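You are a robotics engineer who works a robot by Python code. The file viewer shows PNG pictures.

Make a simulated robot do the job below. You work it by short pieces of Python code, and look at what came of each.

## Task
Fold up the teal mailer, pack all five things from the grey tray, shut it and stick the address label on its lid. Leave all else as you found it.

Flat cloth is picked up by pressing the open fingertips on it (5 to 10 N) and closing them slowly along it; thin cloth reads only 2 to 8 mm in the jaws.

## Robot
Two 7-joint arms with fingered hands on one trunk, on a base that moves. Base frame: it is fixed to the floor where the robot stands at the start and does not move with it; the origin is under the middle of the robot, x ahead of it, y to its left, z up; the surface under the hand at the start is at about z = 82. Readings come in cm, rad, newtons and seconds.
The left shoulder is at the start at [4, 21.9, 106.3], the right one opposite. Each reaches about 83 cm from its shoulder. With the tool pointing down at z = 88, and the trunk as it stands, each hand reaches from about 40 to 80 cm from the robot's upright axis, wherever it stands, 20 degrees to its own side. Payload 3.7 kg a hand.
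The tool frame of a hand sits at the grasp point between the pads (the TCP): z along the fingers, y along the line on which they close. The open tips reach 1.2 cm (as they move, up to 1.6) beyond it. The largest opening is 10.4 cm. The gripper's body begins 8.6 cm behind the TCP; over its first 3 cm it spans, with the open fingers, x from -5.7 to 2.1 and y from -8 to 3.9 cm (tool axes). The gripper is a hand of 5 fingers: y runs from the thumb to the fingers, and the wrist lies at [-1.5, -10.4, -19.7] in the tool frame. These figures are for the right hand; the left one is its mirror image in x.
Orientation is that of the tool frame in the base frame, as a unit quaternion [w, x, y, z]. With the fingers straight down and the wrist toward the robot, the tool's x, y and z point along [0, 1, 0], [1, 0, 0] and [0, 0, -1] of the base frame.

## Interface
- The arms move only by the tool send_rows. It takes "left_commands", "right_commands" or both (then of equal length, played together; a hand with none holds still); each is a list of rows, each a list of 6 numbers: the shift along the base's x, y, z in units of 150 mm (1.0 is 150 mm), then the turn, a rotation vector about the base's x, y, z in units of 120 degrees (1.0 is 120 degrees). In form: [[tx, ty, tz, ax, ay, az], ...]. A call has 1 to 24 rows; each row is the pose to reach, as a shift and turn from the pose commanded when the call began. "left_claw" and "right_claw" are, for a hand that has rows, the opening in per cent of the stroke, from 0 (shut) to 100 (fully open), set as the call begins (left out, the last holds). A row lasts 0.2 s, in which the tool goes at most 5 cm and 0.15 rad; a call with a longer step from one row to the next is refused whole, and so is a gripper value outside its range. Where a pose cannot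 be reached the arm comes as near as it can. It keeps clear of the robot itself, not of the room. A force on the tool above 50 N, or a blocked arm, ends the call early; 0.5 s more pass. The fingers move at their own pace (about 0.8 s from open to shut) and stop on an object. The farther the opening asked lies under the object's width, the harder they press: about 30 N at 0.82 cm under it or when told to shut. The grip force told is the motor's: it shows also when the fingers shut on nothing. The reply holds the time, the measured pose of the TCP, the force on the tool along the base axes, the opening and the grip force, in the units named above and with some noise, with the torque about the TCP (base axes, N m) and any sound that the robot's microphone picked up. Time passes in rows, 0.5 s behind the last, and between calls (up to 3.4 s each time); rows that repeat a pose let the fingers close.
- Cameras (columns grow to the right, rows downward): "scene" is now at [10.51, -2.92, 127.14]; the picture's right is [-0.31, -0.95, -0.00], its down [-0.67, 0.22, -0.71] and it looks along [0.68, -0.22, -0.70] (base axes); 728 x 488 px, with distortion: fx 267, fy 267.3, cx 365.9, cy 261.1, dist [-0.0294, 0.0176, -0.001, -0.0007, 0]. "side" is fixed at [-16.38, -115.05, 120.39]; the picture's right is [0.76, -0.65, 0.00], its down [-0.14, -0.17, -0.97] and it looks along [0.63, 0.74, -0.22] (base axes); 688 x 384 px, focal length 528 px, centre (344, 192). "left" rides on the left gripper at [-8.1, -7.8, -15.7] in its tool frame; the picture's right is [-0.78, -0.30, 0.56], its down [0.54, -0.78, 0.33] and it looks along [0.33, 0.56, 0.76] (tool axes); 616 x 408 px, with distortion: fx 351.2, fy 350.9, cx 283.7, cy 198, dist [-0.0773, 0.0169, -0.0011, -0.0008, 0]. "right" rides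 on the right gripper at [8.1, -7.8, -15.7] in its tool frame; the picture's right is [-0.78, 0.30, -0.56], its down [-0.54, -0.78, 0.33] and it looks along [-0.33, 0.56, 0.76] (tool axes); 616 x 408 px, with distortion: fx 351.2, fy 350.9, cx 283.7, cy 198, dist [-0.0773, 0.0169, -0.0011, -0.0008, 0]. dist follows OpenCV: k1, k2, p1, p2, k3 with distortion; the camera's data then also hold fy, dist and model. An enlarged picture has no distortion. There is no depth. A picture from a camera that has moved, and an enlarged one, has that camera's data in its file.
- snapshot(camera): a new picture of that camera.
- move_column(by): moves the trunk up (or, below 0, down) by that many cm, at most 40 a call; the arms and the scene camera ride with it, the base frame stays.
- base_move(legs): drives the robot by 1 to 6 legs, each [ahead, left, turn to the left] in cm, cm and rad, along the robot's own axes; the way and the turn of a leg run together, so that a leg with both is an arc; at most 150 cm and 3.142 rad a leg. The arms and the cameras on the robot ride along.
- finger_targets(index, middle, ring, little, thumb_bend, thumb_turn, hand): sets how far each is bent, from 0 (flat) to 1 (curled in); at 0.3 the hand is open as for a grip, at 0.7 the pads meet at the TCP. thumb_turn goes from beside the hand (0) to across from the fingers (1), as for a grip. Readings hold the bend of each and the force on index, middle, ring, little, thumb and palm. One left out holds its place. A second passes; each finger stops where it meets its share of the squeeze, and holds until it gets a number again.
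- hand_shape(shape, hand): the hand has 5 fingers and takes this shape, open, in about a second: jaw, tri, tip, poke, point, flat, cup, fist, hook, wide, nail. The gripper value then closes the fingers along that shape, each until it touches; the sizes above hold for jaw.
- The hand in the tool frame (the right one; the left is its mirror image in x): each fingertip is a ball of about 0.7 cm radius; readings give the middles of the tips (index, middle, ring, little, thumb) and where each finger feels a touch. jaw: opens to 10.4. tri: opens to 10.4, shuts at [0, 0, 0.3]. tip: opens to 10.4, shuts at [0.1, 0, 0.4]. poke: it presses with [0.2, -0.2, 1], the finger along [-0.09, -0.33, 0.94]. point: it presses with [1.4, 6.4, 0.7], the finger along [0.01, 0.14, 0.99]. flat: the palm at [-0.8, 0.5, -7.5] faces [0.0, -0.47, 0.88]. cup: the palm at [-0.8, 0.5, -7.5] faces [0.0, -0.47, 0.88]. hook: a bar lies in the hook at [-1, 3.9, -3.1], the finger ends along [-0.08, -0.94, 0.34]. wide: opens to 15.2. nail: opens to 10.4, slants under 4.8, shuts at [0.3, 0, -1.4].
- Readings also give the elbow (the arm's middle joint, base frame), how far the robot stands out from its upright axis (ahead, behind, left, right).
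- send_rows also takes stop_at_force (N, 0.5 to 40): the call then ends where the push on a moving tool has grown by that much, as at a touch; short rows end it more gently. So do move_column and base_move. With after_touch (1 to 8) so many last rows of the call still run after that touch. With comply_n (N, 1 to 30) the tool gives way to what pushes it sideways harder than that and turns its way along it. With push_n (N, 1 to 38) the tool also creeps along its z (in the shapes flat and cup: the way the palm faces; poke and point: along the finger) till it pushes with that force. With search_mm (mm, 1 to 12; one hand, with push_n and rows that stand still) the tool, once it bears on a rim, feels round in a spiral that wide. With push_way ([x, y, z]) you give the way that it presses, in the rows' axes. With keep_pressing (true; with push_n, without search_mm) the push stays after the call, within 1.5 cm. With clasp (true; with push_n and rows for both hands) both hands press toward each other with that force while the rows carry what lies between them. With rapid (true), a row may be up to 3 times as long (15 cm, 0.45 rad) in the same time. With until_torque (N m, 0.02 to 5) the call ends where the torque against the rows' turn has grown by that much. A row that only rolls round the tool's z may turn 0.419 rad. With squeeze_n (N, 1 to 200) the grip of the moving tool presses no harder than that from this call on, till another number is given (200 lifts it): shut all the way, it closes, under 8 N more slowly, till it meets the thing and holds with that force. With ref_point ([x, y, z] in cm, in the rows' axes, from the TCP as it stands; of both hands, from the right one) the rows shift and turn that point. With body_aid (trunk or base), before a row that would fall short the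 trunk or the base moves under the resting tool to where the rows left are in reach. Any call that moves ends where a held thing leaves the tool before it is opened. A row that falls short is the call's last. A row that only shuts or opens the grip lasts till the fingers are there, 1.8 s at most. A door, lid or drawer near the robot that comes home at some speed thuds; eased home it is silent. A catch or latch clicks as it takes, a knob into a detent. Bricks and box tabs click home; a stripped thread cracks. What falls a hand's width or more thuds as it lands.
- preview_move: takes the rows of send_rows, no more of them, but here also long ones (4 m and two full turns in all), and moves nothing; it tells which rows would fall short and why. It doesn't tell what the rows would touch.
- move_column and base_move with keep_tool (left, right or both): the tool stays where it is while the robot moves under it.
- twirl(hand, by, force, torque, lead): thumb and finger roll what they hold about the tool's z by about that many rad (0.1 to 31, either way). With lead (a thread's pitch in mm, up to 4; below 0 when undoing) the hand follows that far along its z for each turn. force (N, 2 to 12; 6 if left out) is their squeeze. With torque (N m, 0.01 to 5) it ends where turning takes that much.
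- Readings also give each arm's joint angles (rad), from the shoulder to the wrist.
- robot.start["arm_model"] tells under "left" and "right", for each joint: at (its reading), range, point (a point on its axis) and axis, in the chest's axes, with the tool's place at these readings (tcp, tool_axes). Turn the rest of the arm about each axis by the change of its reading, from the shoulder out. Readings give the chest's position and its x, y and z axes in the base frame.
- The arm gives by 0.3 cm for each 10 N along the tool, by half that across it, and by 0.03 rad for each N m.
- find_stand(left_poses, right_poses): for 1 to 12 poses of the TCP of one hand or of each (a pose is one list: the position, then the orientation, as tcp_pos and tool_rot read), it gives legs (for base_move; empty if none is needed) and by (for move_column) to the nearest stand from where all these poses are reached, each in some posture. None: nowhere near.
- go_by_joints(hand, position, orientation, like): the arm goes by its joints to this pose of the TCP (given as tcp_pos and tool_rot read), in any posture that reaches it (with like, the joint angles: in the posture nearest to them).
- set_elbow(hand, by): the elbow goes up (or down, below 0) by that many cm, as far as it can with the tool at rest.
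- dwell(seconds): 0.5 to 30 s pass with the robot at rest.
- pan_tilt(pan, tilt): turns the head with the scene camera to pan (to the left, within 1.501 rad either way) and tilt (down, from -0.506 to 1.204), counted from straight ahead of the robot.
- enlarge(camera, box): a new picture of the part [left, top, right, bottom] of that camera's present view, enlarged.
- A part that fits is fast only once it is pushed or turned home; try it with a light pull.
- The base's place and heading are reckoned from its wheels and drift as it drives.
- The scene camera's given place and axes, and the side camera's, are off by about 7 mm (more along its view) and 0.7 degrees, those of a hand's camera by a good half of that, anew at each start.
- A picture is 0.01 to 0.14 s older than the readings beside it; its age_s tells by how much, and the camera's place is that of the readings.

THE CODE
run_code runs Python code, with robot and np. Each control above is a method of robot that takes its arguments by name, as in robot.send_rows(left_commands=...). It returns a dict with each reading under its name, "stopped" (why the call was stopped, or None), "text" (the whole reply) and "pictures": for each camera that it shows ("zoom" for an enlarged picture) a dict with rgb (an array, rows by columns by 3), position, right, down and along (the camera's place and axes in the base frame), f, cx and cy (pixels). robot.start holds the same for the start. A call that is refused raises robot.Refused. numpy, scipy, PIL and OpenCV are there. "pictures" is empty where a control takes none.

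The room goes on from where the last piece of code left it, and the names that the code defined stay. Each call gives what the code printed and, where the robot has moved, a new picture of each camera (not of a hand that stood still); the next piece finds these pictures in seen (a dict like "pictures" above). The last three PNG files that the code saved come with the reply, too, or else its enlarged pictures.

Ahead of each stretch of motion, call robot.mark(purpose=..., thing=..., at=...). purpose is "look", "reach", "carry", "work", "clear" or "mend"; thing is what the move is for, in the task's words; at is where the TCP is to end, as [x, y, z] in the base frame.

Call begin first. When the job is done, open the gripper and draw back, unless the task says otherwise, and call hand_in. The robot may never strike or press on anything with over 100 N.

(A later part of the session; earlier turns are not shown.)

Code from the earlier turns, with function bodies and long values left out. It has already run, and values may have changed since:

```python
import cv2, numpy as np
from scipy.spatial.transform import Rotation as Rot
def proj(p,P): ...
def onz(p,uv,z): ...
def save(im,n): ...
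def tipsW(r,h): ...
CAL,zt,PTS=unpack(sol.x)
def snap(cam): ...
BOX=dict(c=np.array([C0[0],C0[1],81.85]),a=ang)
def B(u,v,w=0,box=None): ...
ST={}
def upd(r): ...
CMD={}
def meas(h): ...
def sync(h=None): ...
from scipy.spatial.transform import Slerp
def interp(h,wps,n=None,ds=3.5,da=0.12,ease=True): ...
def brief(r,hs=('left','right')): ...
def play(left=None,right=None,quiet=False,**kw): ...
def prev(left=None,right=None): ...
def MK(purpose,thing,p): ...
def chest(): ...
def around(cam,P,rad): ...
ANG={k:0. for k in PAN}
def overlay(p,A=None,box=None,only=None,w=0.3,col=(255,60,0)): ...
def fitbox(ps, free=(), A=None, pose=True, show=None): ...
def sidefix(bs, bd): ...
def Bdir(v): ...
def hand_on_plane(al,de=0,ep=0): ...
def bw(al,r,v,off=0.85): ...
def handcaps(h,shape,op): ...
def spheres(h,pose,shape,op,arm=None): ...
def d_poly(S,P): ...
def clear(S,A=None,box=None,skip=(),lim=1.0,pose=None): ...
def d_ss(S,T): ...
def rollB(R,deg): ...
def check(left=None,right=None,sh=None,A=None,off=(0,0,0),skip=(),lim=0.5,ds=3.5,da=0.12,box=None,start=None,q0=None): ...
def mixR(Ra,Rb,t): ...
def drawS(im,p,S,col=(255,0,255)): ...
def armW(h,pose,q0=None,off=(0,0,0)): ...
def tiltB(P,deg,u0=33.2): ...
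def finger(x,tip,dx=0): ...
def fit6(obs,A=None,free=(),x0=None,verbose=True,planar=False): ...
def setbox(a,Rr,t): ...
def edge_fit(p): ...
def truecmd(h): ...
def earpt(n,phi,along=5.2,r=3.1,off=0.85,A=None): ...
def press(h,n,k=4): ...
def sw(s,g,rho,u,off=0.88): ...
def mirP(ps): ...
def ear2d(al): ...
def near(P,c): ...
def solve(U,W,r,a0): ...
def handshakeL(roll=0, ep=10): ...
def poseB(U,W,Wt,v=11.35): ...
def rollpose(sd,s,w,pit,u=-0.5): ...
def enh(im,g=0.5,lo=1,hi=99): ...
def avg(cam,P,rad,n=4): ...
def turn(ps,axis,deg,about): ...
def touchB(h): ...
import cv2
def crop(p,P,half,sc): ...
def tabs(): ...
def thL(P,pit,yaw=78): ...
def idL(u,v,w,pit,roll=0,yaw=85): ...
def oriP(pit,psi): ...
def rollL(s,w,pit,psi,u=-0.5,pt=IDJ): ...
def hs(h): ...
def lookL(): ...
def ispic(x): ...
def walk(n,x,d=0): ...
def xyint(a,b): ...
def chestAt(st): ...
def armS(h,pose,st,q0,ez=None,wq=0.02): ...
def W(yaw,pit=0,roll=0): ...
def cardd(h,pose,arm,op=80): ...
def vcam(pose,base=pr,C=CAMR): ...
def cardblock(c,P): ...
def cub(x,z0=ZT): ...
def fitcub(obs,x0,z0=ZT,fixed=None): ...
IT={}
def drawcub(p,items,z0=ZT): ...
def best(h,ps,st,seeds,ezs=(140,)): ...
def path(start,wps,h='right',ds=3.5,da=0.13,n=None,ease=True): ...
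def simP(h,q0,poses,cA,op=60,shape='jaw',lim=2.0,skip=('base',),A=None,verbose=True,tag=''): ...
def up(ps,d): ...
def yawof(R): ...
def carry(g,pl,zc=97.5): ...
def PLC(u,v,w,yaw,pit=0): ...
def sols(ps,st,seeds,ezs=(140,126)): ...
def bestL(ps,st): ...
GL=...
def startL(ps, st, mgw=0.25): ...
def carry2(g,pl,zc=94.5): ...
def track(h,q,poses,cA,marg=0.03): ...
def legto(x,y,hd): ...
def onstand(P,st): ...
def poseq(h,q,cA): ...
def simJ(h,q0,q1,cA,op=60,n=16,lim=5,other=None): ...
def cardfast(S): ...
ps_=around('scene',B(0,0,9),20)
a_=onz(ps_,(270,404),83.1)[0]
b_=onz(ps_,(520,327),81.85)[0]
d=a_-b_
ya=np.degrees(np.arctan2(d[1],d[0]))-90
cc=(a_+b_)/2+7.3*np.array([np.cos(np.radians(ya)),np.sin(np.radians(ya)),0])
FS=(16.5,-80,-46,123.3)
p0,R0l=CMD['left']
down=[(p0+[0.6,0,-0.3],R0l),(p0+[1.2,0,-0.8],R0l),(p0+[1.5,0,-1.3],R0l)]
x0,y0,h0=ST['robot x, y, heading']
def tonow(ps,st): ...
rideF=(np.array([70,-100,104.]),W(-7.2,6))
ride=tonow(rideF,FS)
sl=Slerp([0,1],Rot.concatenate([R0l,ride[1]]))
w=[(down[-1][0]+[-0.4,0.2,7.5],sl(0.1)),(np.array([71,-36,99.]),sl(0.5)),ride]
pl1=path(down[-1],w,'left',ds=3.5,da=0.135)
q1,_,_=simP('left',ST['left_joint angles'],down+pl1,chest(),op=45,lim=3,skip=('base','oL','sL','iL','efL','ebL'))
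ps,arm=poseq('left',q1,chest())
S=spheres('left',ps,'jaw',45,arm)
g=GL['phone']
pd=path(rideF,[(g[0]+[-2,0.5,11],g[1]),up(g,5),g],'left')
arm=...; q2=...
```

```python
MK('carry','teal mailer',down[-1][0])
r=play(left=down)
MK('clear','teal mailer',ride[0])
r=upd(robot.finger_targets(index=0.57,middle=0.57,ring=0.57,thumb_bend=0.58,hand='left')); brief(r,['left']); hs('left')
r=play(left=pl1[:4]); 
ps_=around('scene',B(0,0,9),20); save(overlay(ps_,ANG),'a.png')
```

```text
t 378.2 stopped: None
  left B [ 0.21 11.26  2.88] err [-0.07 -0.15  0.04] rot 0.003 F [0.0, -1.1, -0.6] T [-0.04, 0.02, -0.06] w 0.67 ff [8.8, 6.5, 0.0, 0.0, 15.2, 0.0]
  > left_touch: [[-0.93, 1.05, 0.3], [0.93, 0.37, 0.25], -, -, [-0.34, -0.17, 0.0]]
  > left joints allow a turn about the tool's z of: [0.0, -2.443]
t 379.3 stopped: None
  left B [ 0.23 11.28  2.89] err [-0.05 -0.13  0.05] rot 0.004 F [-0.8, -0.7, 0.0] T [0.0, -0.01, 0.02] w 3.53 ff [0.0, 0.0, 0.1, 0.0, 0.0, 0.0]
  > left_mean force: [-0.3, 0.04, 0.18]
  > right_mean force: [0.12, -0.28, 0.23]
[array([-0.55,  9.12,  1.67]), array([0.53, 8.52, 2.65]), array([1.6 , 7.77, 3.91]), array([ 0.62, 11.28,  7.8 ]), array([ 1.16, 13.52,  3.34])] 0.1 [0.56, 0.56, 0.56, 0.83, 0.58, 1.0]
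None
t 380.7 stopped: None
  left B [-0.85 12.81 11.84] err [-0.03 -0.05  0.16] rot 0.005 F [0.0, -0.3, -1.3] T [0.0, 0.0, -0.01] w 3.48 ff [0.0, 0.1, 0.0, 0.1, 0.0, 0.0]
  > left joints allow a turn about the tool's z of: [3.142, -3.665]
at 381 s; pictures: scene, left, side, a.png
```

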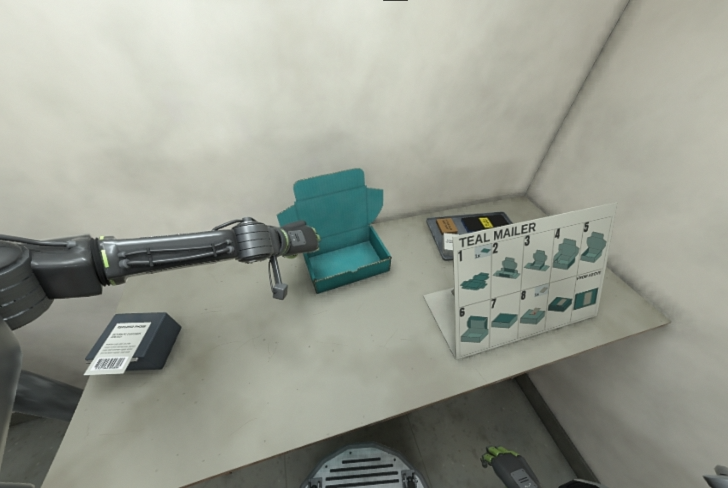

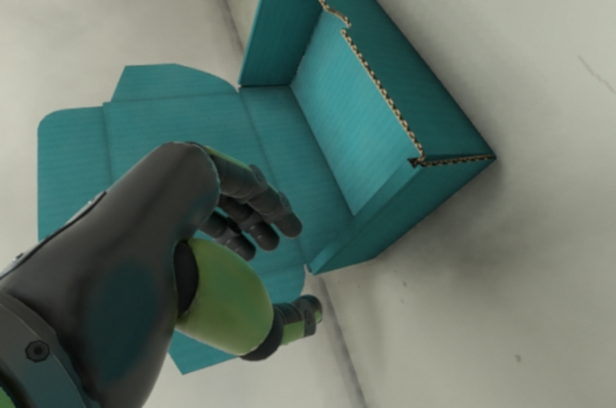

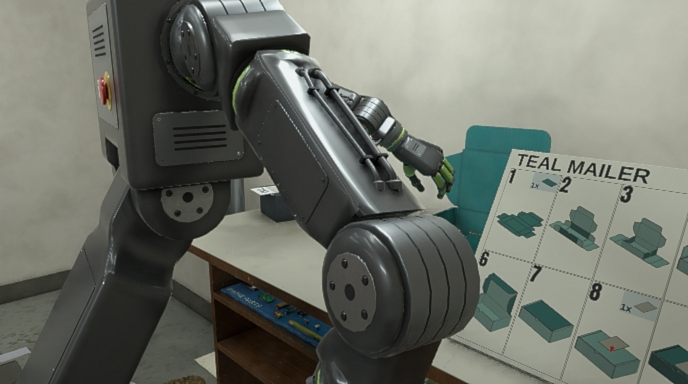

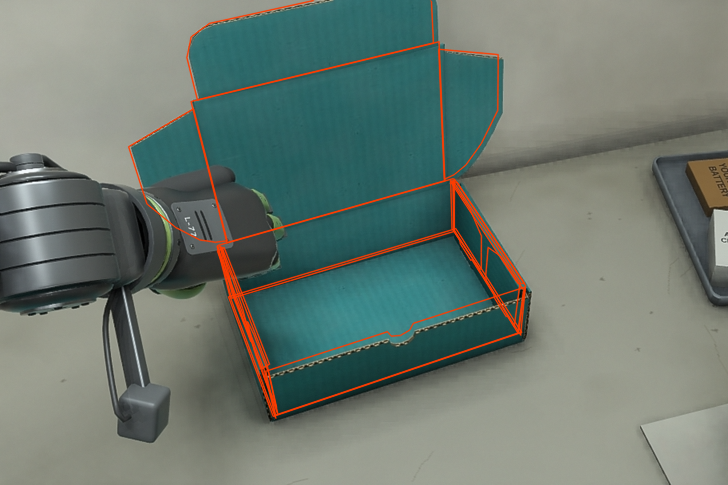

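```python
MK('reach','phone',GL['phone'][0])
r=play(left=pl1[4:],left_claw=88)
b,a=fitbox([around('scene',B(0,0,9),20)],free=('lid','back')); BOX.update(b); ANG.update(a)
PRE=around('scene',B(0,0,9),20)
leg=legto(16.5,-80,-46); print(leg)
r=upd(robot.base_move(legs=[leg])); sync('left'); sync('right'); brief(r); print(ST['robot x, y, heading'],ST['chest position'],ST['left_elbow'],ST['right_elbow'])
```

```text
t 384.0 stopped: None
  left B [-5.33 26.02 22.21] err [-0.08 -0.14  0.06] rot 0.004 F [-0.2, 0.7, -0.9] T [-0.01, -0.02, 0.01] w 9.29 ff [0.1, 0.1, 0.0, 0.0, 0.1, 0.1]
  > left joints allow a turn about the tool's z of: [4.363, -1.396]
shift [-0.68 -0.05  0.  ] yaw 7.58 {'lid': np.float64(4.5), 'back': np.float64(81.1)} cost 3842 1175
[21.362200960459717, -31.994154973534915, -0.6128514559173917]
t 387.0 stopped: None
  left B [-13.15 -46.18  22.21] err [0. 0. 0.] rot 0.000 F [0.6, 0.1, 0.1] T [0.03, 0.0, 0.0] w 9.29 ff [0.0, 0.0, 0.0, 0.0, 0.0, 0.0]
  right B [-83.04 -48.1  -22.04] err [0. 0. 0.] rot 0.000 F [0.2, -0.7, 0.2] T [0.03, 0.05, -0.01] w 4.25 ff [0.0, 0.1, 0.1, 0.0, 0.1, 0.0]
[16.24, -81.04, -0.799] [16.25, -80.84, 123.27] [66.03, -69.27, 119.45] [-14.33, -118.41, 106.11]
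at 387 s; pictures: scene, right, left, side, 1017_zoom.png, 1019_zoom.png
```

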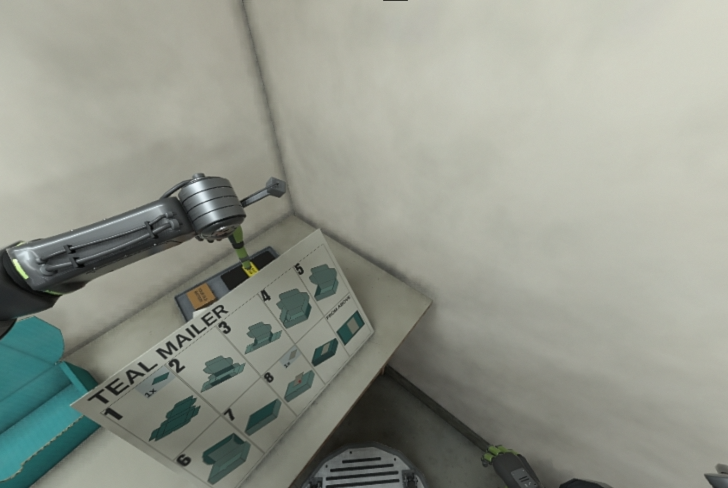

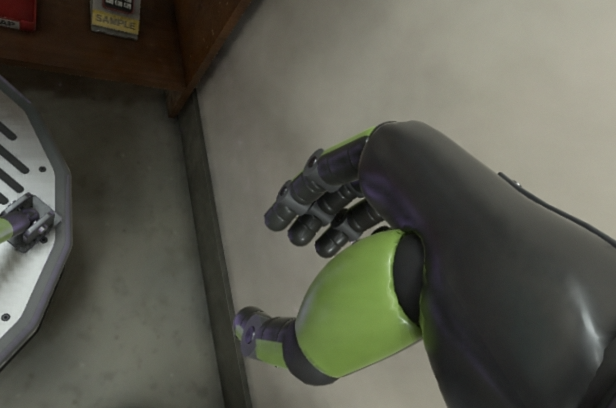

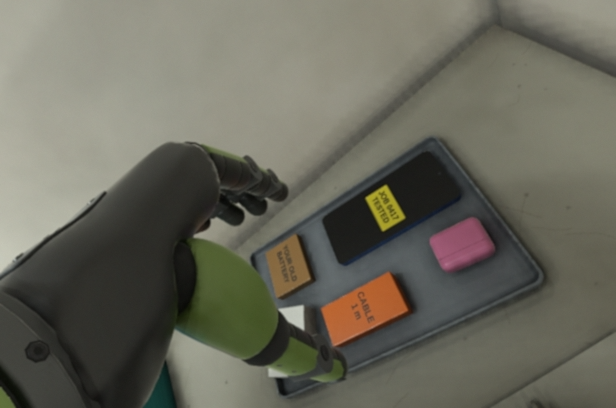

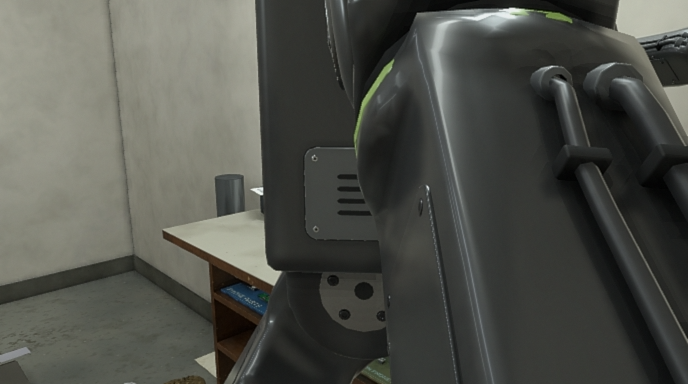

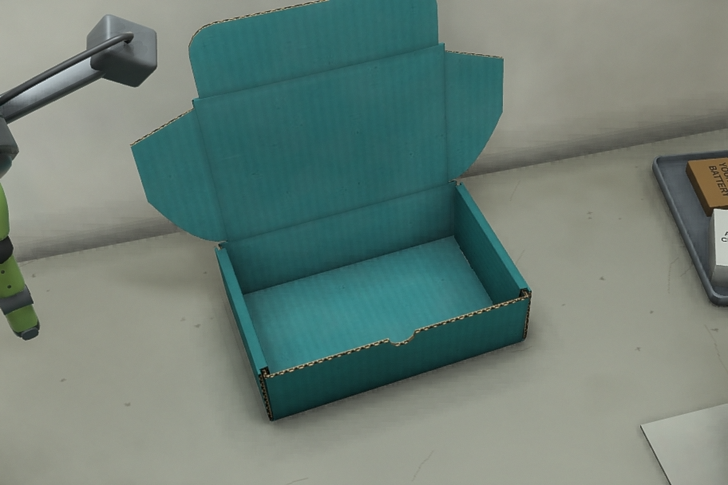

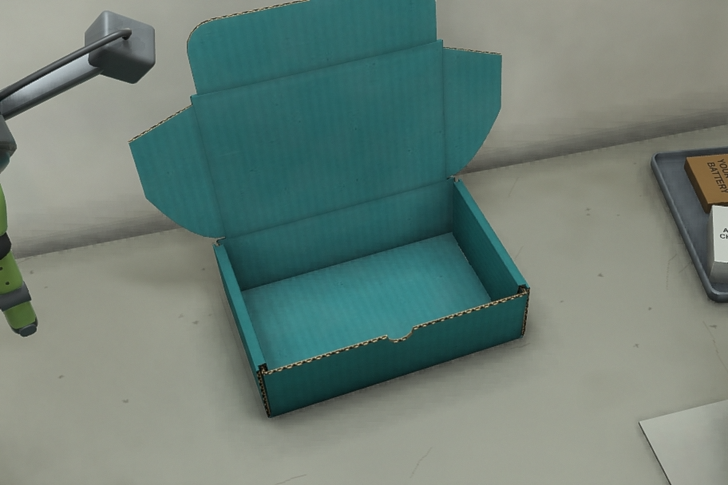

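```python
L1=avg('left',np.array([83,-104.5,83.]),9.5,4); save(drawcub(L1,IT.values()),'a.png')
L2=avg('left',np.array([73.5,-102,83.]),10.5,4); save(drawcub(L2,IT.values()),'b.png')
L3=avg('left',np.array([82,-90,83.]),7,4); save(drawcub(L3,IT.values()),'c.png')
print(L1['position'],CAL)
```

```text
[  59.21 -107.69  119.33] {'scene': (array([ 0.17, -0.77, -0.91]), array([ 0.,  0., -0.])), 'side': (array([ 0.15, -0.35,  0.  ]), array([-0.01,  0.01,  0.01])), 'left': (array([-0.22, -0.17, -0.34]), array([ 0.  , -0.  ,  0.01])), 'right': (array([0.3 , 0.25, 1.54]), array([ 0.01,  0.  , -0.  ]))}
at 387 s; pictures: a.png, b.png, c.png
```

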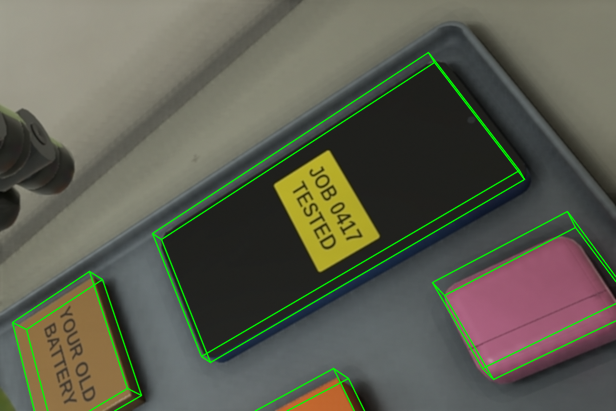

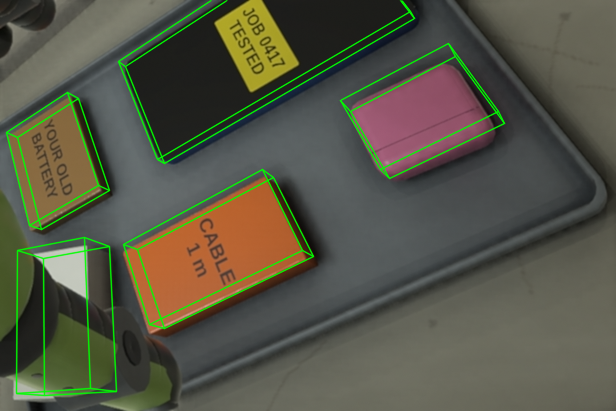

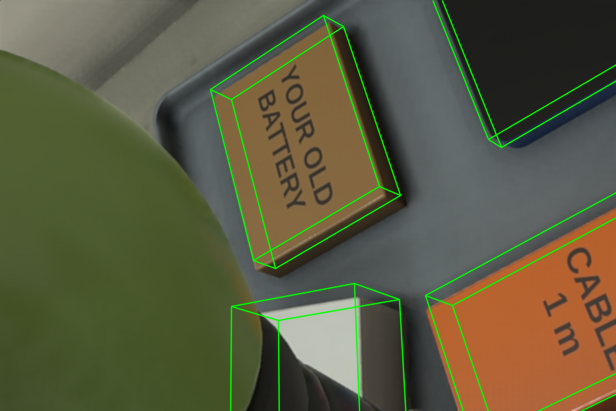

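```python
def topdown(p,c,yaw,z,half=(8,11),sc=40):
    a=np.radians(yaw); e1=np.array([np.cos(a),np.sin(a),0]); e2=np.array([-np.sin(a),np.cos(a),0])
    H,Wd=int(2*half[0]*sc),int(2*half[1]*sc); i,j=np.mgrid[0:H,0:Wd]
    P=np.r_[c[:2],z]+(half[0]-i.ravel()[:,None]/sc)*e1+(half[1]-j.ravel()[:,None]/sc)*e2
    uv=proj(p,P).astype(np.float32).reshape(H,Wd,2); im=cv2.remap(p['rgb'],uv[...,0],uv[...,1],cv2.INTER_CUBIC)
    im=enh(im,0.7,0.5,99.5).copy()
    for k in range(-int(half[0]),int(half[0])+1):
        y=int((half[0]-k)*sc); cv2.line(im,(0,y),(10,y),(255,0,0),1); cv2.putText(im,str(k),(12,y+4),0,0.35,(255,0,0),1); cv2.line(im,(Wd//2-4,y),(Wd//2+4,y),(255,0,0),1)
    for k in range(-int(half[1]),int(half[1])+1):
        x=int((half[1]-k)*sc); cv2.line(im,(x,0),(x,10),(255,0,0),1); cv2.putText(im,str(k),(x-4,22),0,0.35,(255,0,0),1); cv2.line(im,(x,H//2-4),(x,H//2+4),(255,0,0),1)
    return im
save(topdown(L1,IT['phone'],-7.2,83.03,(7,10.5)),'a.png')
save(topdown(L2,[73.5,-102.5],-7.5,83.8,(5.5,12)),'b.png')
save(topdown(L3,IT['battery'],-7.4,83.43,(6,7)),'c.png')
```

```text
at 387 s; pictures: a.png, b.png, c.png
```

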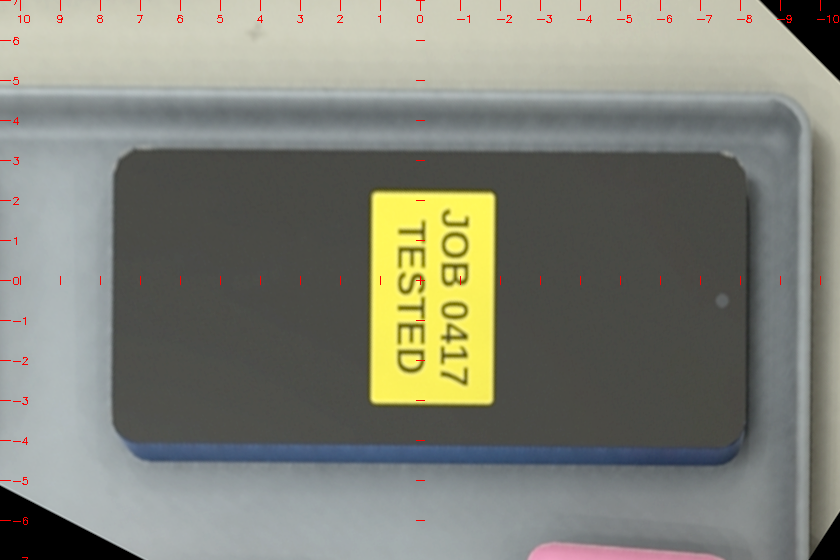

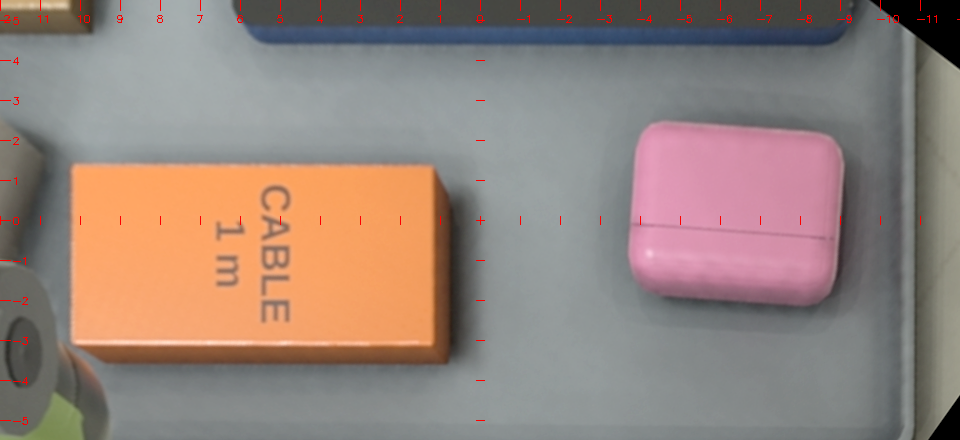

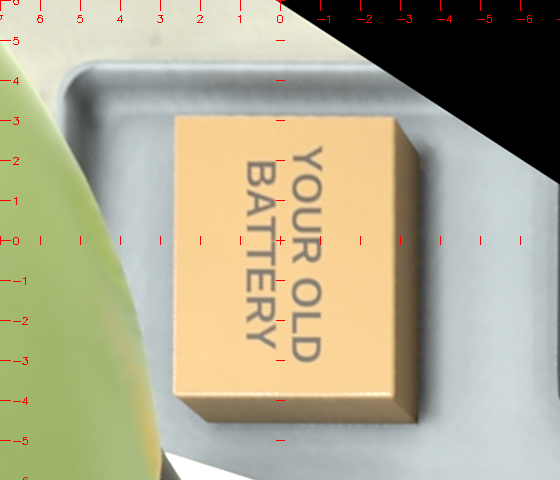

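```python
def TF(c,yaw):
    a=np.radians(yaw); e1=np.array([np.cos(a),np.sin(a),0]); e2=np.array([-np.sin(a),np.cos(a),0])
    return lambda p,q,z: np.array([c[0],c[1],0])+p*e1+q*e2+[0,0,z]
IT['phone']=np.r_[TF(IT['phone'],-7.2)(-0.42,-0.24,0)[:2],-7.6,7.37,15.8,0.88]
IT['battery']=np.r_[TF(IT['battery'],-7.4)(-0.4,-0.1,0)[:2],-7.4,7.0,5.5,1.28]
IT['cable']=np.r_[TF([73.5,-102.5],-7.5)(-0.87,5.67,0)[:2],-7.6,4.5,9.05,1.6]
IT['pink']=np.r_[TF([73.5,-102.5],-7.5)(0.35,-6.45,0)[:2],-11.5,4.2,5.2,1.8]
IT['charger'][:2]+=[-0.5,-0.05]
print({k:np.round(v,2) for k,v in IT.items()})
MK('reach','phone',np.r_[IT['phone'][:2],83.2])
r=upd(robot.set_elbow(hand='left',by=15)); print(ST['left_elbow'],ST['left_joint angles'])
MK('look','teal mailer',meas('left')[0])
r=upd(robot.pan_tilt(pan=0.85,tilt=0.85)); truecmd('left'); print(CMD['left'][0],meas('left')[0])
F_=TF(IT['phone'],-7.6); Rp=W(-7.6,1.5)
hov=(F_(3.69+0.4-4.9,-0.2,85.6),Rp)
pd=path(CMD['left'],[(hov[0]+[-3,0.8,9],Rp),up(hov,3),hov],'left',ds=3)
q2,_,_=simP('left',ST['left_joint angles'],pd+[up(hov,-2.3)],chest(),op=82); print(np.round(q2,2)); prev(left=pd)
```

```text
{'battery': array([ 84.14, -90.6 ,  -7.4 ,   7.  ,   5.5 ,   1.28]), 'charger': array([ 74.8 , -87.52, -24.05,   7.61,   4.82,   2.59]), 'cable': array([ 73.38, -96.76,  -7.6 ,   4.5 ,   9.05,   1.6 ]), 'phone': array([  82.16, -105.09,   -7.6 ,    7.37,   15.8 ,    0.88]), 'pink': array([  73.01, -108.94,  -11.5 ,    4.2 ,    5.2 ,    1.8 ])}
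[64.45, -71.34, 133.92] [2.047, 0.702, -2.199, 1.969, 1.065, -1.41, 1.997]
[  69.62 -100.62  104.05] [  69.73 -100.63  104.07]
 n 10 mg (0.32, 3, 9) err 0.0 dq 0.12 ez 120..133>120 {'card': (6.4, 2), 'wall': (6.5, 7)}
[ 1.5   0.48 -2.24  1.13  0.99 -0.88  1.8 ]
every row is in reach
left fingertips at the last pose, as now bent (base frame): [[86.5, -106.5, 85.3], [86.7, -104.8, 85.3], [86.9, -103.1, 85.7], [87.1, -101.6, 87.4], [76.0, -104.5, 85.1]]
at 390 s; pictures: scene, side
```

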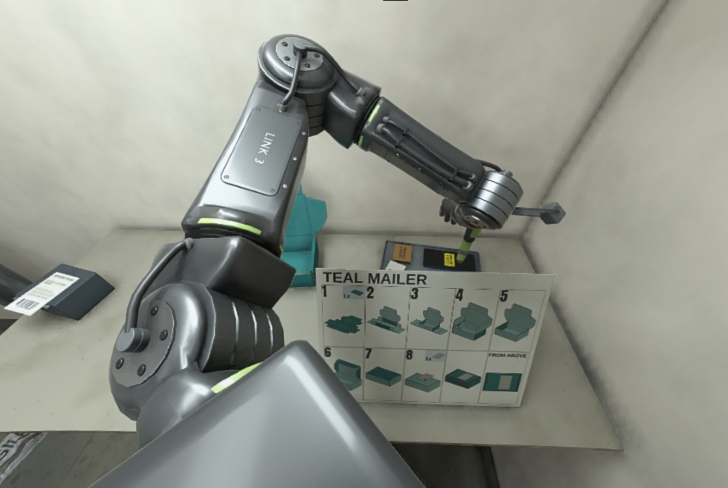

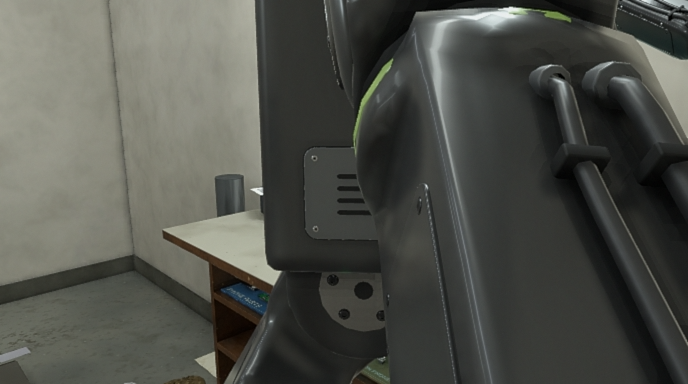

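```python
import inspect
pl=snap('left'); ps=snap('scene')
from PIL import Image
Image.fromarray(pl['rgb']).save('l.png'); Image.fromarray(ps['rgb']).save('s.png')
```

```text
at 390 s; pictures: l.png, s.png
```

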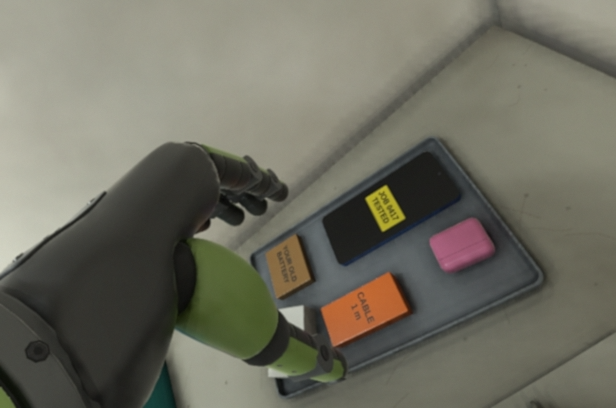

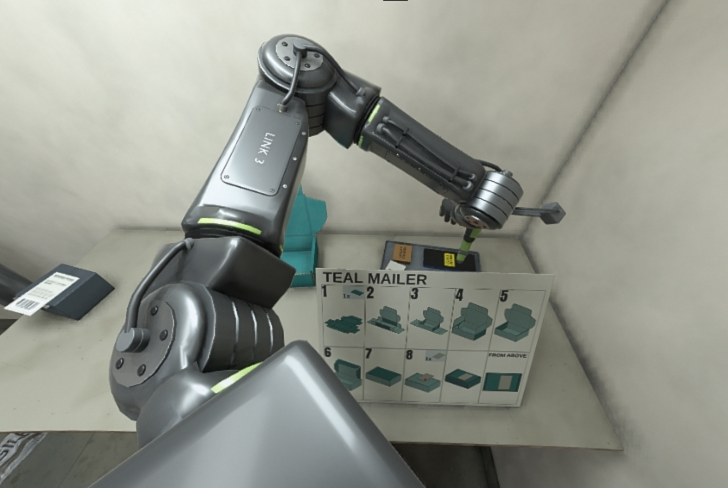

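```python
MK('reach','phone',hov[0])
r=play(left=pd,left_claw=80,stop_at_force=None) if False else play(left=pd,left_claw=80)
print(tipsW(r,'left').round(2))
p=snap('left'); save(drawcub(p,list(IT.values())),'a.png')
```

```text
t 392.4 stopped: None
  left B [ -2.12 -52.12   3.85] err [0.09 0.08 0.1 ] rot 0.004 F [0.4, 0.3, 0.2] T [-0.01, -0.03, 0.01] w 8.17 ff [0.0, 0.0, 0.0, 0.0, 0.0, 0.1]
  > left joints allow a turn about the tool's z of: [0.698, -0.873]
[[  86.2  -106.31   85.4 ]
 [  86.28 -104.69   85.42]
 [  86.73 -103.02   85.81]
 [  86.5  -101.57   87.18]
 [  76.52 -104.48   85.3 ]]
at 392 s; pictures: scene, left, side, a.png
```

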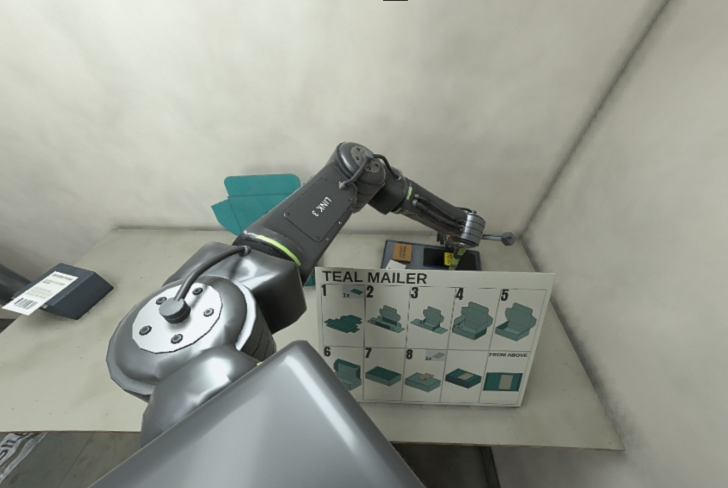

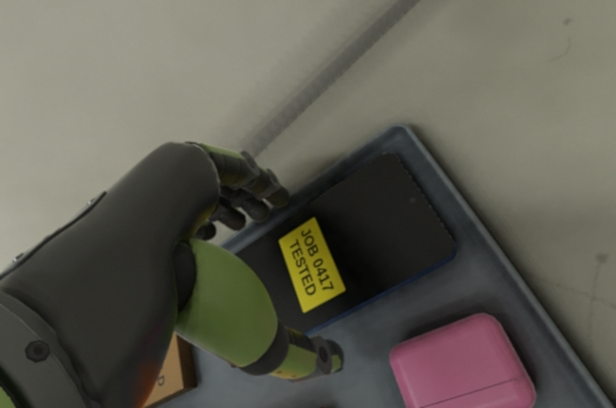

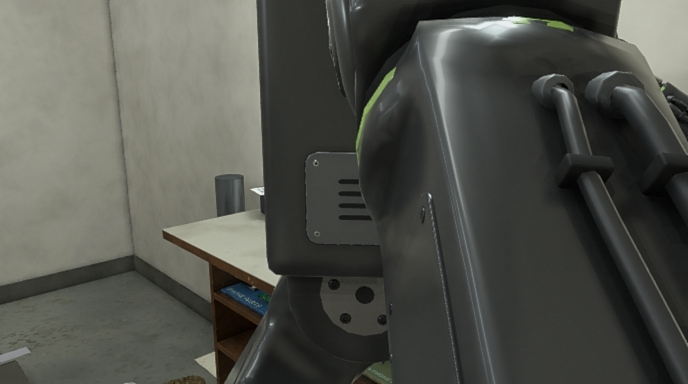

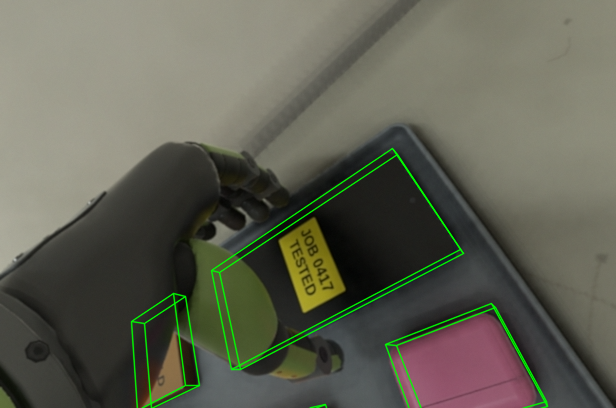

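```python
def toF(P,it='phone',yaw=None):
    x=IT[it]; a=np.radians(x[2] if yaw is None else yaw); d=np.atleast_2d(P)-[x[0],x[1],0]
    return np.c_[d[:,0]*np.cos(a)+d[:,1]*np.sin(a),-d[:,0]*np.sin(a)+d[:,1]*np.cos(a),d[:,2]]
t=(F_(-0.86,-0.2,83.4),Rp)
MK('reach','phone',t[0])
r=play(left=interp('left',[t],n=4,ease=False),stop_at_force=2.5)
print(toF(tipsW(r,'left')).round(2), meas('left')[0])
print(r['text'][:900])
```

```text
t 394.1 stopped: stopped in row 4 (left hand): the force on the tool changed by as much as was asked; the commanded pose now lies on the row's line, as far along as the tool got
  left B [ -2.36 -52.23   1.66] err [-0.11 -0.05  0.11] rot 0.004 F [-0.2, -0.4, 2.0] T [0.02, -0.01, -0.02] w 8.21 ff [0.0, 1.2, 0.1, 0.0, 0.5, 0.0]
  > left_touch: [-, [1.11, 5.08, 0.25], -, -, [-0.29, -5.42, 1.05]]
  > left joints allow a turn about the tool's z of: [0.698, -0.873]
  > stopped in row 4 (left hand): the force on the tool changed by as much as was asked; the commanded pose now lies on the row's line, as far along as the tool got
[[ 3.96 -0.86 83.21]
 [ 3.83  0.76 83.23]
 [ 4.05  2.48 83.62]
 [ 3.63  3.88 84.99]
 [-5.88 -0.33 83.11]] [  81.18 -105.24   83.51]
time_s: 394.1
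left_tcp_pos: [81.18, -105.24, 83.51]
left_tool_rot: [0.011, 0.752, 0.659, 0.007]
left_ft_force: [-0.2, -0.4, 2.0]
left_torque: [0.02, -0.01, -0.02]
left_width: 8.21
left_gripper_force: 0.0
left_shape: jaw
left_bend: [0.38, 0.38, 0.38, 0.41, 0.39, 0.98]
left_finger forces: [0.0, 1.2, 0.1, 0.0, 0.5, 0.0]
left_fingertips: [[-0.58, 4.9, 0.43], [1.04, 4.77, 0.4], [2.75, 5.0, 0.01], [4.15, 4.62, -1.38], [-0.04, -4.94, 0.27]]
left_touch: [-, [1.11, 5.08, 0.25], -, -, [-0.29, -5.42, 1.05]]
left_joint angles: [1.471, 0.524, -2.129, 1.159, 0.927, -0.941, 1.765]
left_elbow: [64.3, -78.55, 118.98]
right_tcp_pos: [0.65, -111.81, 59.79]
right_tool_rot: [0.0, 0.887, 0.462, 0.001]
right_ft_force: [-0.1, 0.3, 0.0]
right_torque: [-0.02, 0.0, 0.0]
right_width: 4.25
right_gripper_force: 0.2
right_shape: jaw
right_bend: [0.54, 0.54, 0.54, 0.54, 0.53, 1.0]
right_finger forces: [0.0, 0.1, 0.1, 0
at 394 s; pictures: scene, left, side
```

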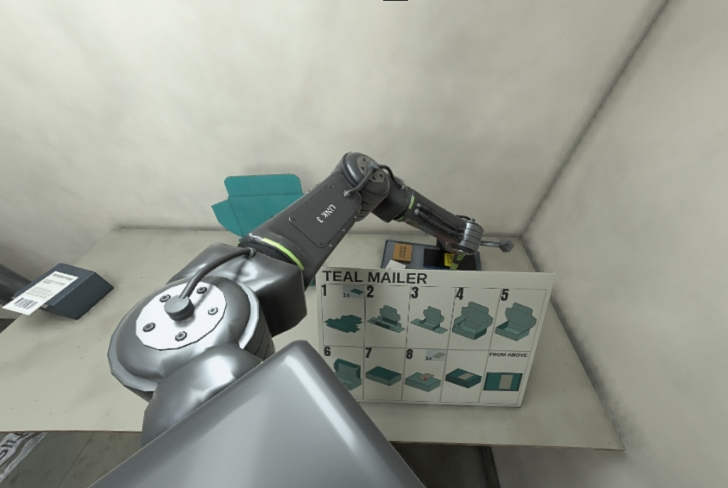

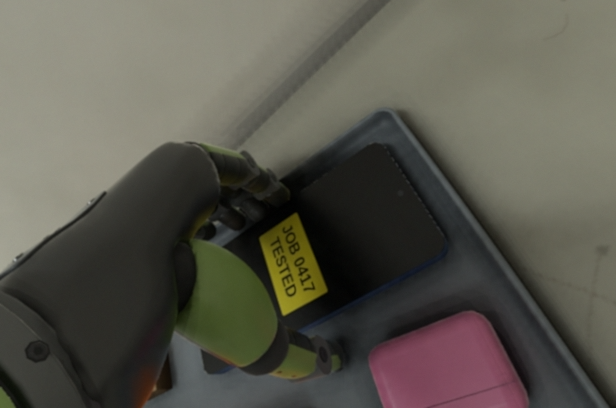

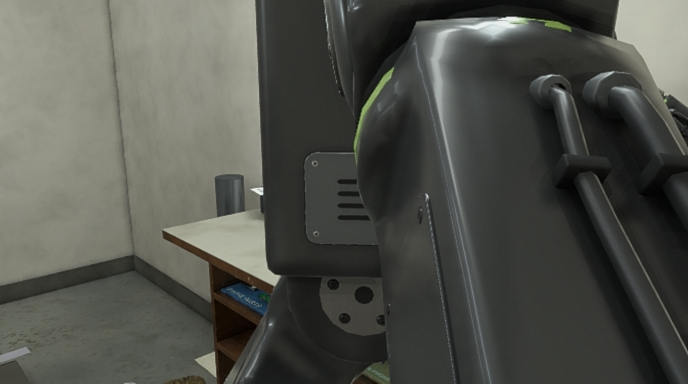

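```python
p=snap('left'); save(drawcub(p,list(IT.values())),'a.png')
z=avg('left',F_(1,-1,83),7); save(enh(drawcub(z,[IT['phone']])),'b.png')
im=topdown(p,IT['phone'][:2].tolist()+[83.03],np.radians(-7.6),83.03,half=(8,11)) if False else None
```

```text
at 394 s; pictures: a.png, b.png
```

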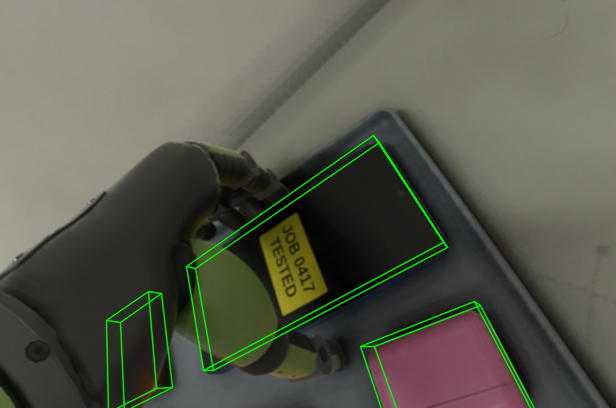

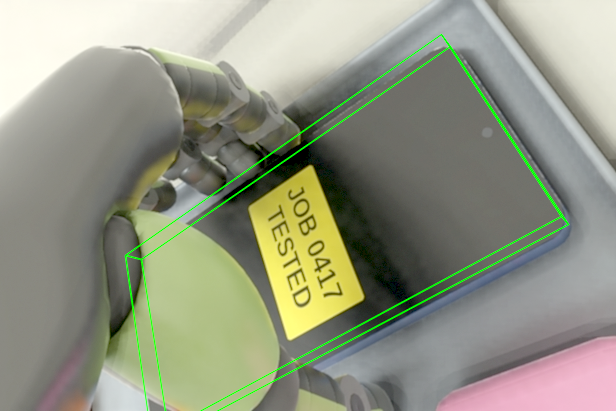

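```python
Rg=W(-7.6,0.3); t=(F_(-1.6,-0.25,83.45),Rg)
MK('reach','phone',t[0])
r=play(left=interp('left',[t],n=2,ease=False))
print(toF(tipsW(r,'left')).round(2))
r=play(left=[t]*3,left_claw=0,squeeze_n=22)
print(toF(tipsW(r,'left')).round(2), r['left_gripper_force'])
z=avg('left',F_(0,-1,83),8); save(enh(drawcub(z,[IT['phone']])),'b.png')
```

```text
t 394.9 stopped: None
  left B [ -2.74 -51.95   1.7 ] err [0.24 0.08 0.1 ] rot 0.005 F [0.9, 0.4, 0.4] T [-0.01, -0.01, -0.03] w 8.25 ff [0.3, 0.7, 0.0, 0.1, 0.1, 0.0]
  > left_touch: [-, [0.74, 4.77, 0.94], -, -, -]
  > left joints allow a turn about the tool's z of: [0.698, -0.873]
[[ 3.52 -0.68 83.15]
 [ 3.46  0.92 83.21]
 [ 3.61  2.65 83.59]
 [ 3.22  4.04 84.98]
 [-6.33 -0.15 83.25]]
t 396.2 stopped: None
  left B [ -2.89 -51.95   1.66] err [0.09 0.08 0.06] rot 0.005 F [-0.6, -0.3, 1.8] T [0.01, -0.01, 0.0] w 6.53 ff [12.2, 6.2, 2.9, 0.0, 21.4, 0.0]
  > left_mean force: [0.29, 0.07, 0.9]
  > left_touch: [[-0.66, 3.75, 0.36], [1.12, 3.81, 0.47], [2.79, 3.8, 0.34], -, [-0.08, -3.67, 0.29]]
  > right_mean force: [0.07, -0.06, 0.21]
  > left joints allow a turn about the tool's z of: [0.698, -0.873]
[[ 2.66 -0.74 83.15]
 [ 2.68  0.93 83.14]
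 [ 2.54  2.71 83.53]
 [ 2.09  4.08 84.68]
 [-5.74 -0.26 83.16]] 22.2
at 396 s; pictures: scene, left, side, b.png
```

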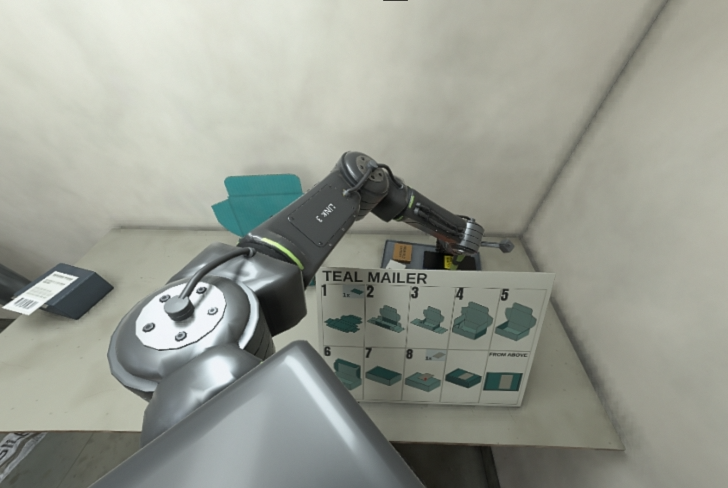

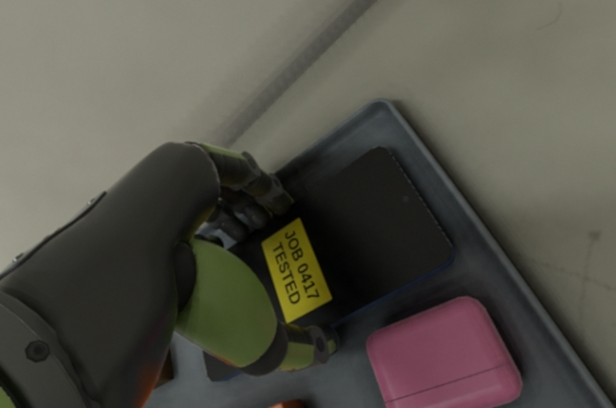

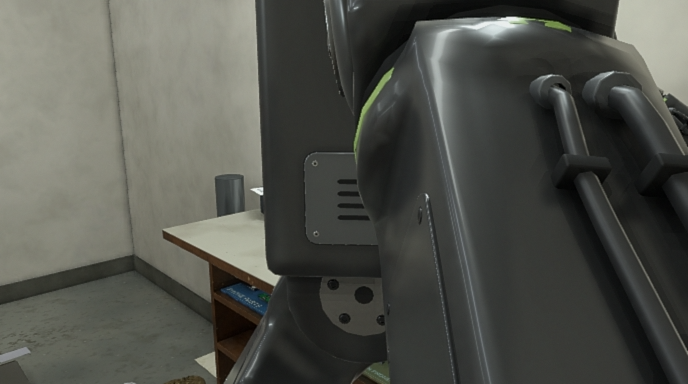

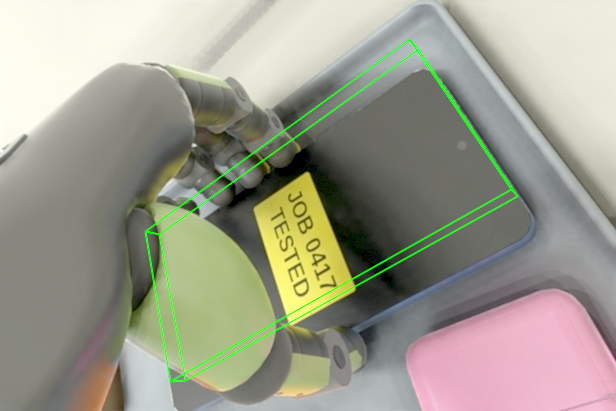

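```python
g=CMD['left']; pl=PLC(-0.6,0,1.45,0)
w=carry2(g,pl)
pc=path(g,w[:-1],'left',ds=4.0)
q0=np.array(ST['left_joint angles']); cA=chest()
print([x[0].round(1) for x in w])
q1,_,_=simP('left',q0,pc,cA,op=66,tag='carry',lim=3)
q2,_,_=simP('left',q1,path(w[-2],[pl],'left'),cA,op=75,tag='down',lim=3)
print(q1.round(2),q2.round(2)); print(ANG)
prev(left=pc)
```

```text
[array([  80.5, -105.1,   88. ]), array([ 79.3, -92.2,  92. ]), array([ 77.1, -68.2,  94.5]), array([ 76.3, -55.2,  93.8]), array([ 76. , -53.2,  91.5]), array([ 76. , -53.2,  83.3])]
carry n 16 mg (0.3, 3, 8) err 0.0 dq 0.15 ez 116..125>116 {'card': (6.7, 0), 'wall': (7.4, 0)}
down n 4 mg (0.17, 3, 3) err 0.0 dq 0.11 ez 113..116>113 {'front': (1.0, (-0.0, -5.0, 0.0), 3), 'card': (12.8, 0), 'wall': (12.4, 0), 'back': (2.4, (1.0, 5.0, 0.0), 3)}
[ 1.87  2.25 -2.08  2.01  0.76 -0.98  0.96] [ 2.01  2.22 -2.4   1.87  0.56 -0.81  1.09]
{'base': 0.0, 'front': 87, 'back': np.float64(81.13701432955779), 'lid': np.float64(4.5461962509584), 'tuck': 0.0, 'efL': 90, 'ebL': 90, 'dL': 0.0, 'oL': 90, 'sL': 75, 'iL': 105, 'efR': 90, 'ebR': 90, 'dR': 0.0, 'oR': 90, 'sR': 72, 'iR': 108}
every row is in reach
left fingertips at the last pose, as now bent (base frame): [[80.4, -53.2, 91.1], [80.1, -51.5, 91.1], [79.8, -49.9, 91.5], [79.1, -48.5, 92.6], [72.1, -53.8, 91.2]]
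at 396 s; pictures: scene, side
```

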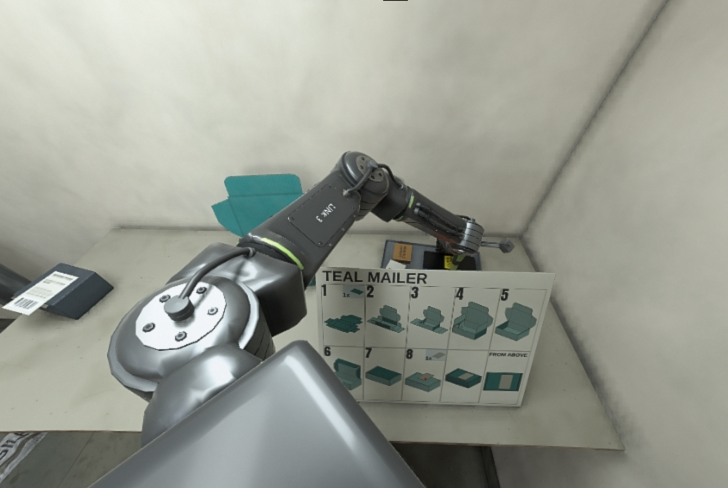

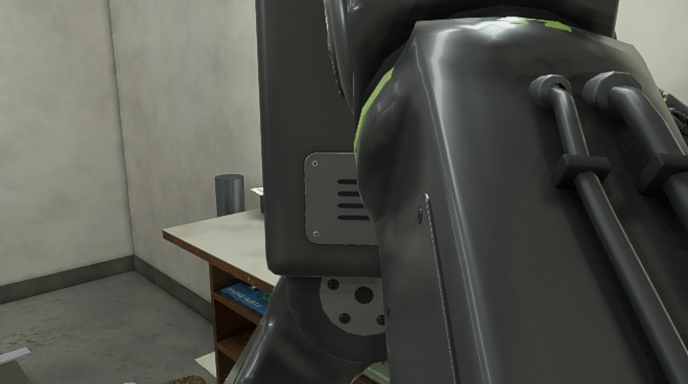

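```python
MK('carry','phone',pl[0])
r=play(left=[up(g,0.6),up(g,1.6),up(g,2.6)])
z=avg('left',CMD['left'][0],9); save(enh(z['rgb']),'b.png')
```

```text
t 397.3 stopped: None
  left B [ -3.12 -51.99   4.2 ] err [-0.14  0.04  0.  ] rot 0.005 F [-0.9, -0.2, -1.4] T [-0.02, 0.03, 0.01] w 6.53 ff [12.9, 5.9, 2.8, 0.0, 20.7, 0.0]
  > left_touch: [[-0.59, 3.73, 0.46], [1.12, 3.77, 0.44], [3.09, 3.73, 0.62], -, [-0.02, -3.59, 0.27]]
  > left joints allow a turn about the tool's z of: [0.698, -1.047]
at 397 s; pictures: scene, left, side, b.png
```

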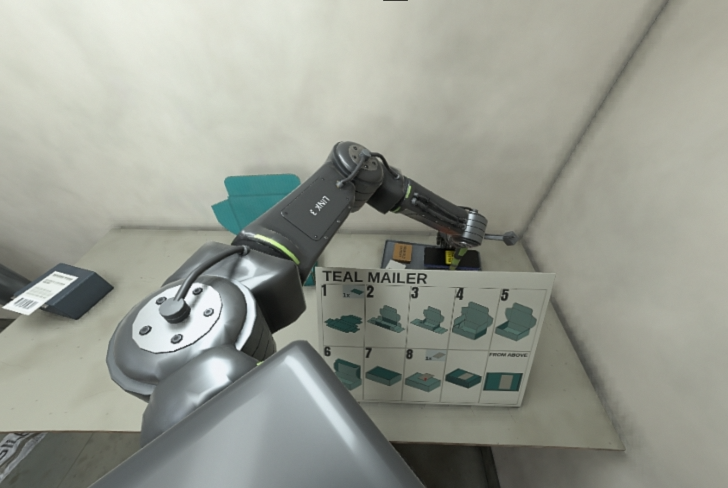

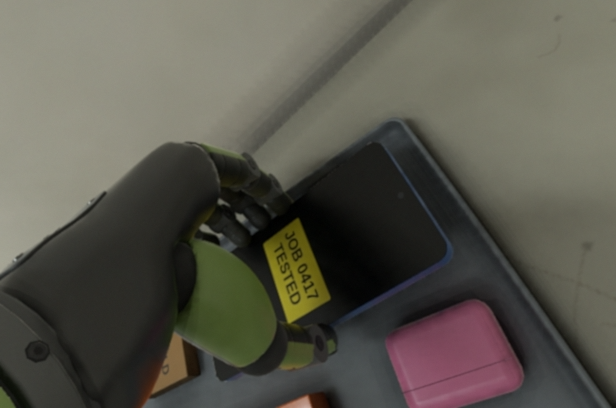

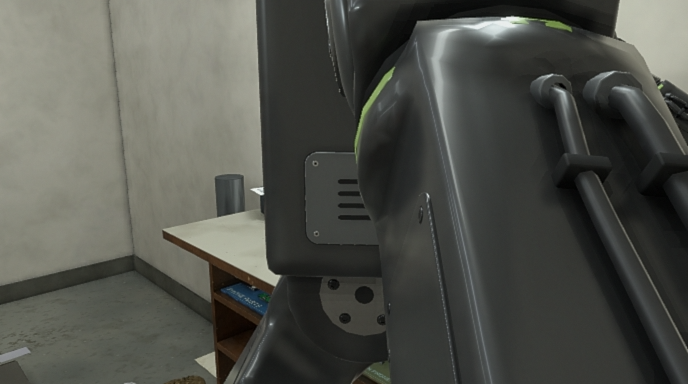

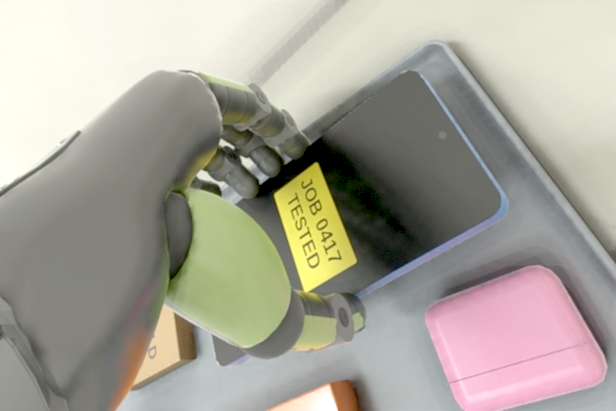

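```python
w2=[up(g,5.5)]+w[1:-1]
pc=path(CMD['left'],w2,'left',ds=3.6)
r=play(left=pc)
p=snap('left'); save(overlay(p),'a.png')
```

```text
t 401.7 stopped: None
  left B [-0.59  0.02  9.56] err [ 0.01  0.02 -0.09] rot 0.004 F [-0.2, -0.2, -1.9] T [-0.02, -0.05, 0.0] w 6.53 ff [12.6, 6.1, 2.4, 0.0, 21.0, 0.0]
  > left_touch: [[-0.59, 3.73, 0.48], [0.98, 3.82, 0.48], [3.05, 3.72, 0.71], -, [0.06, -3.63, 0.32]]
  > left joints allow a turn about the tool's z of: [0.524, -2.269]
at 402 s; pictures: scene, left, side, a.png
```

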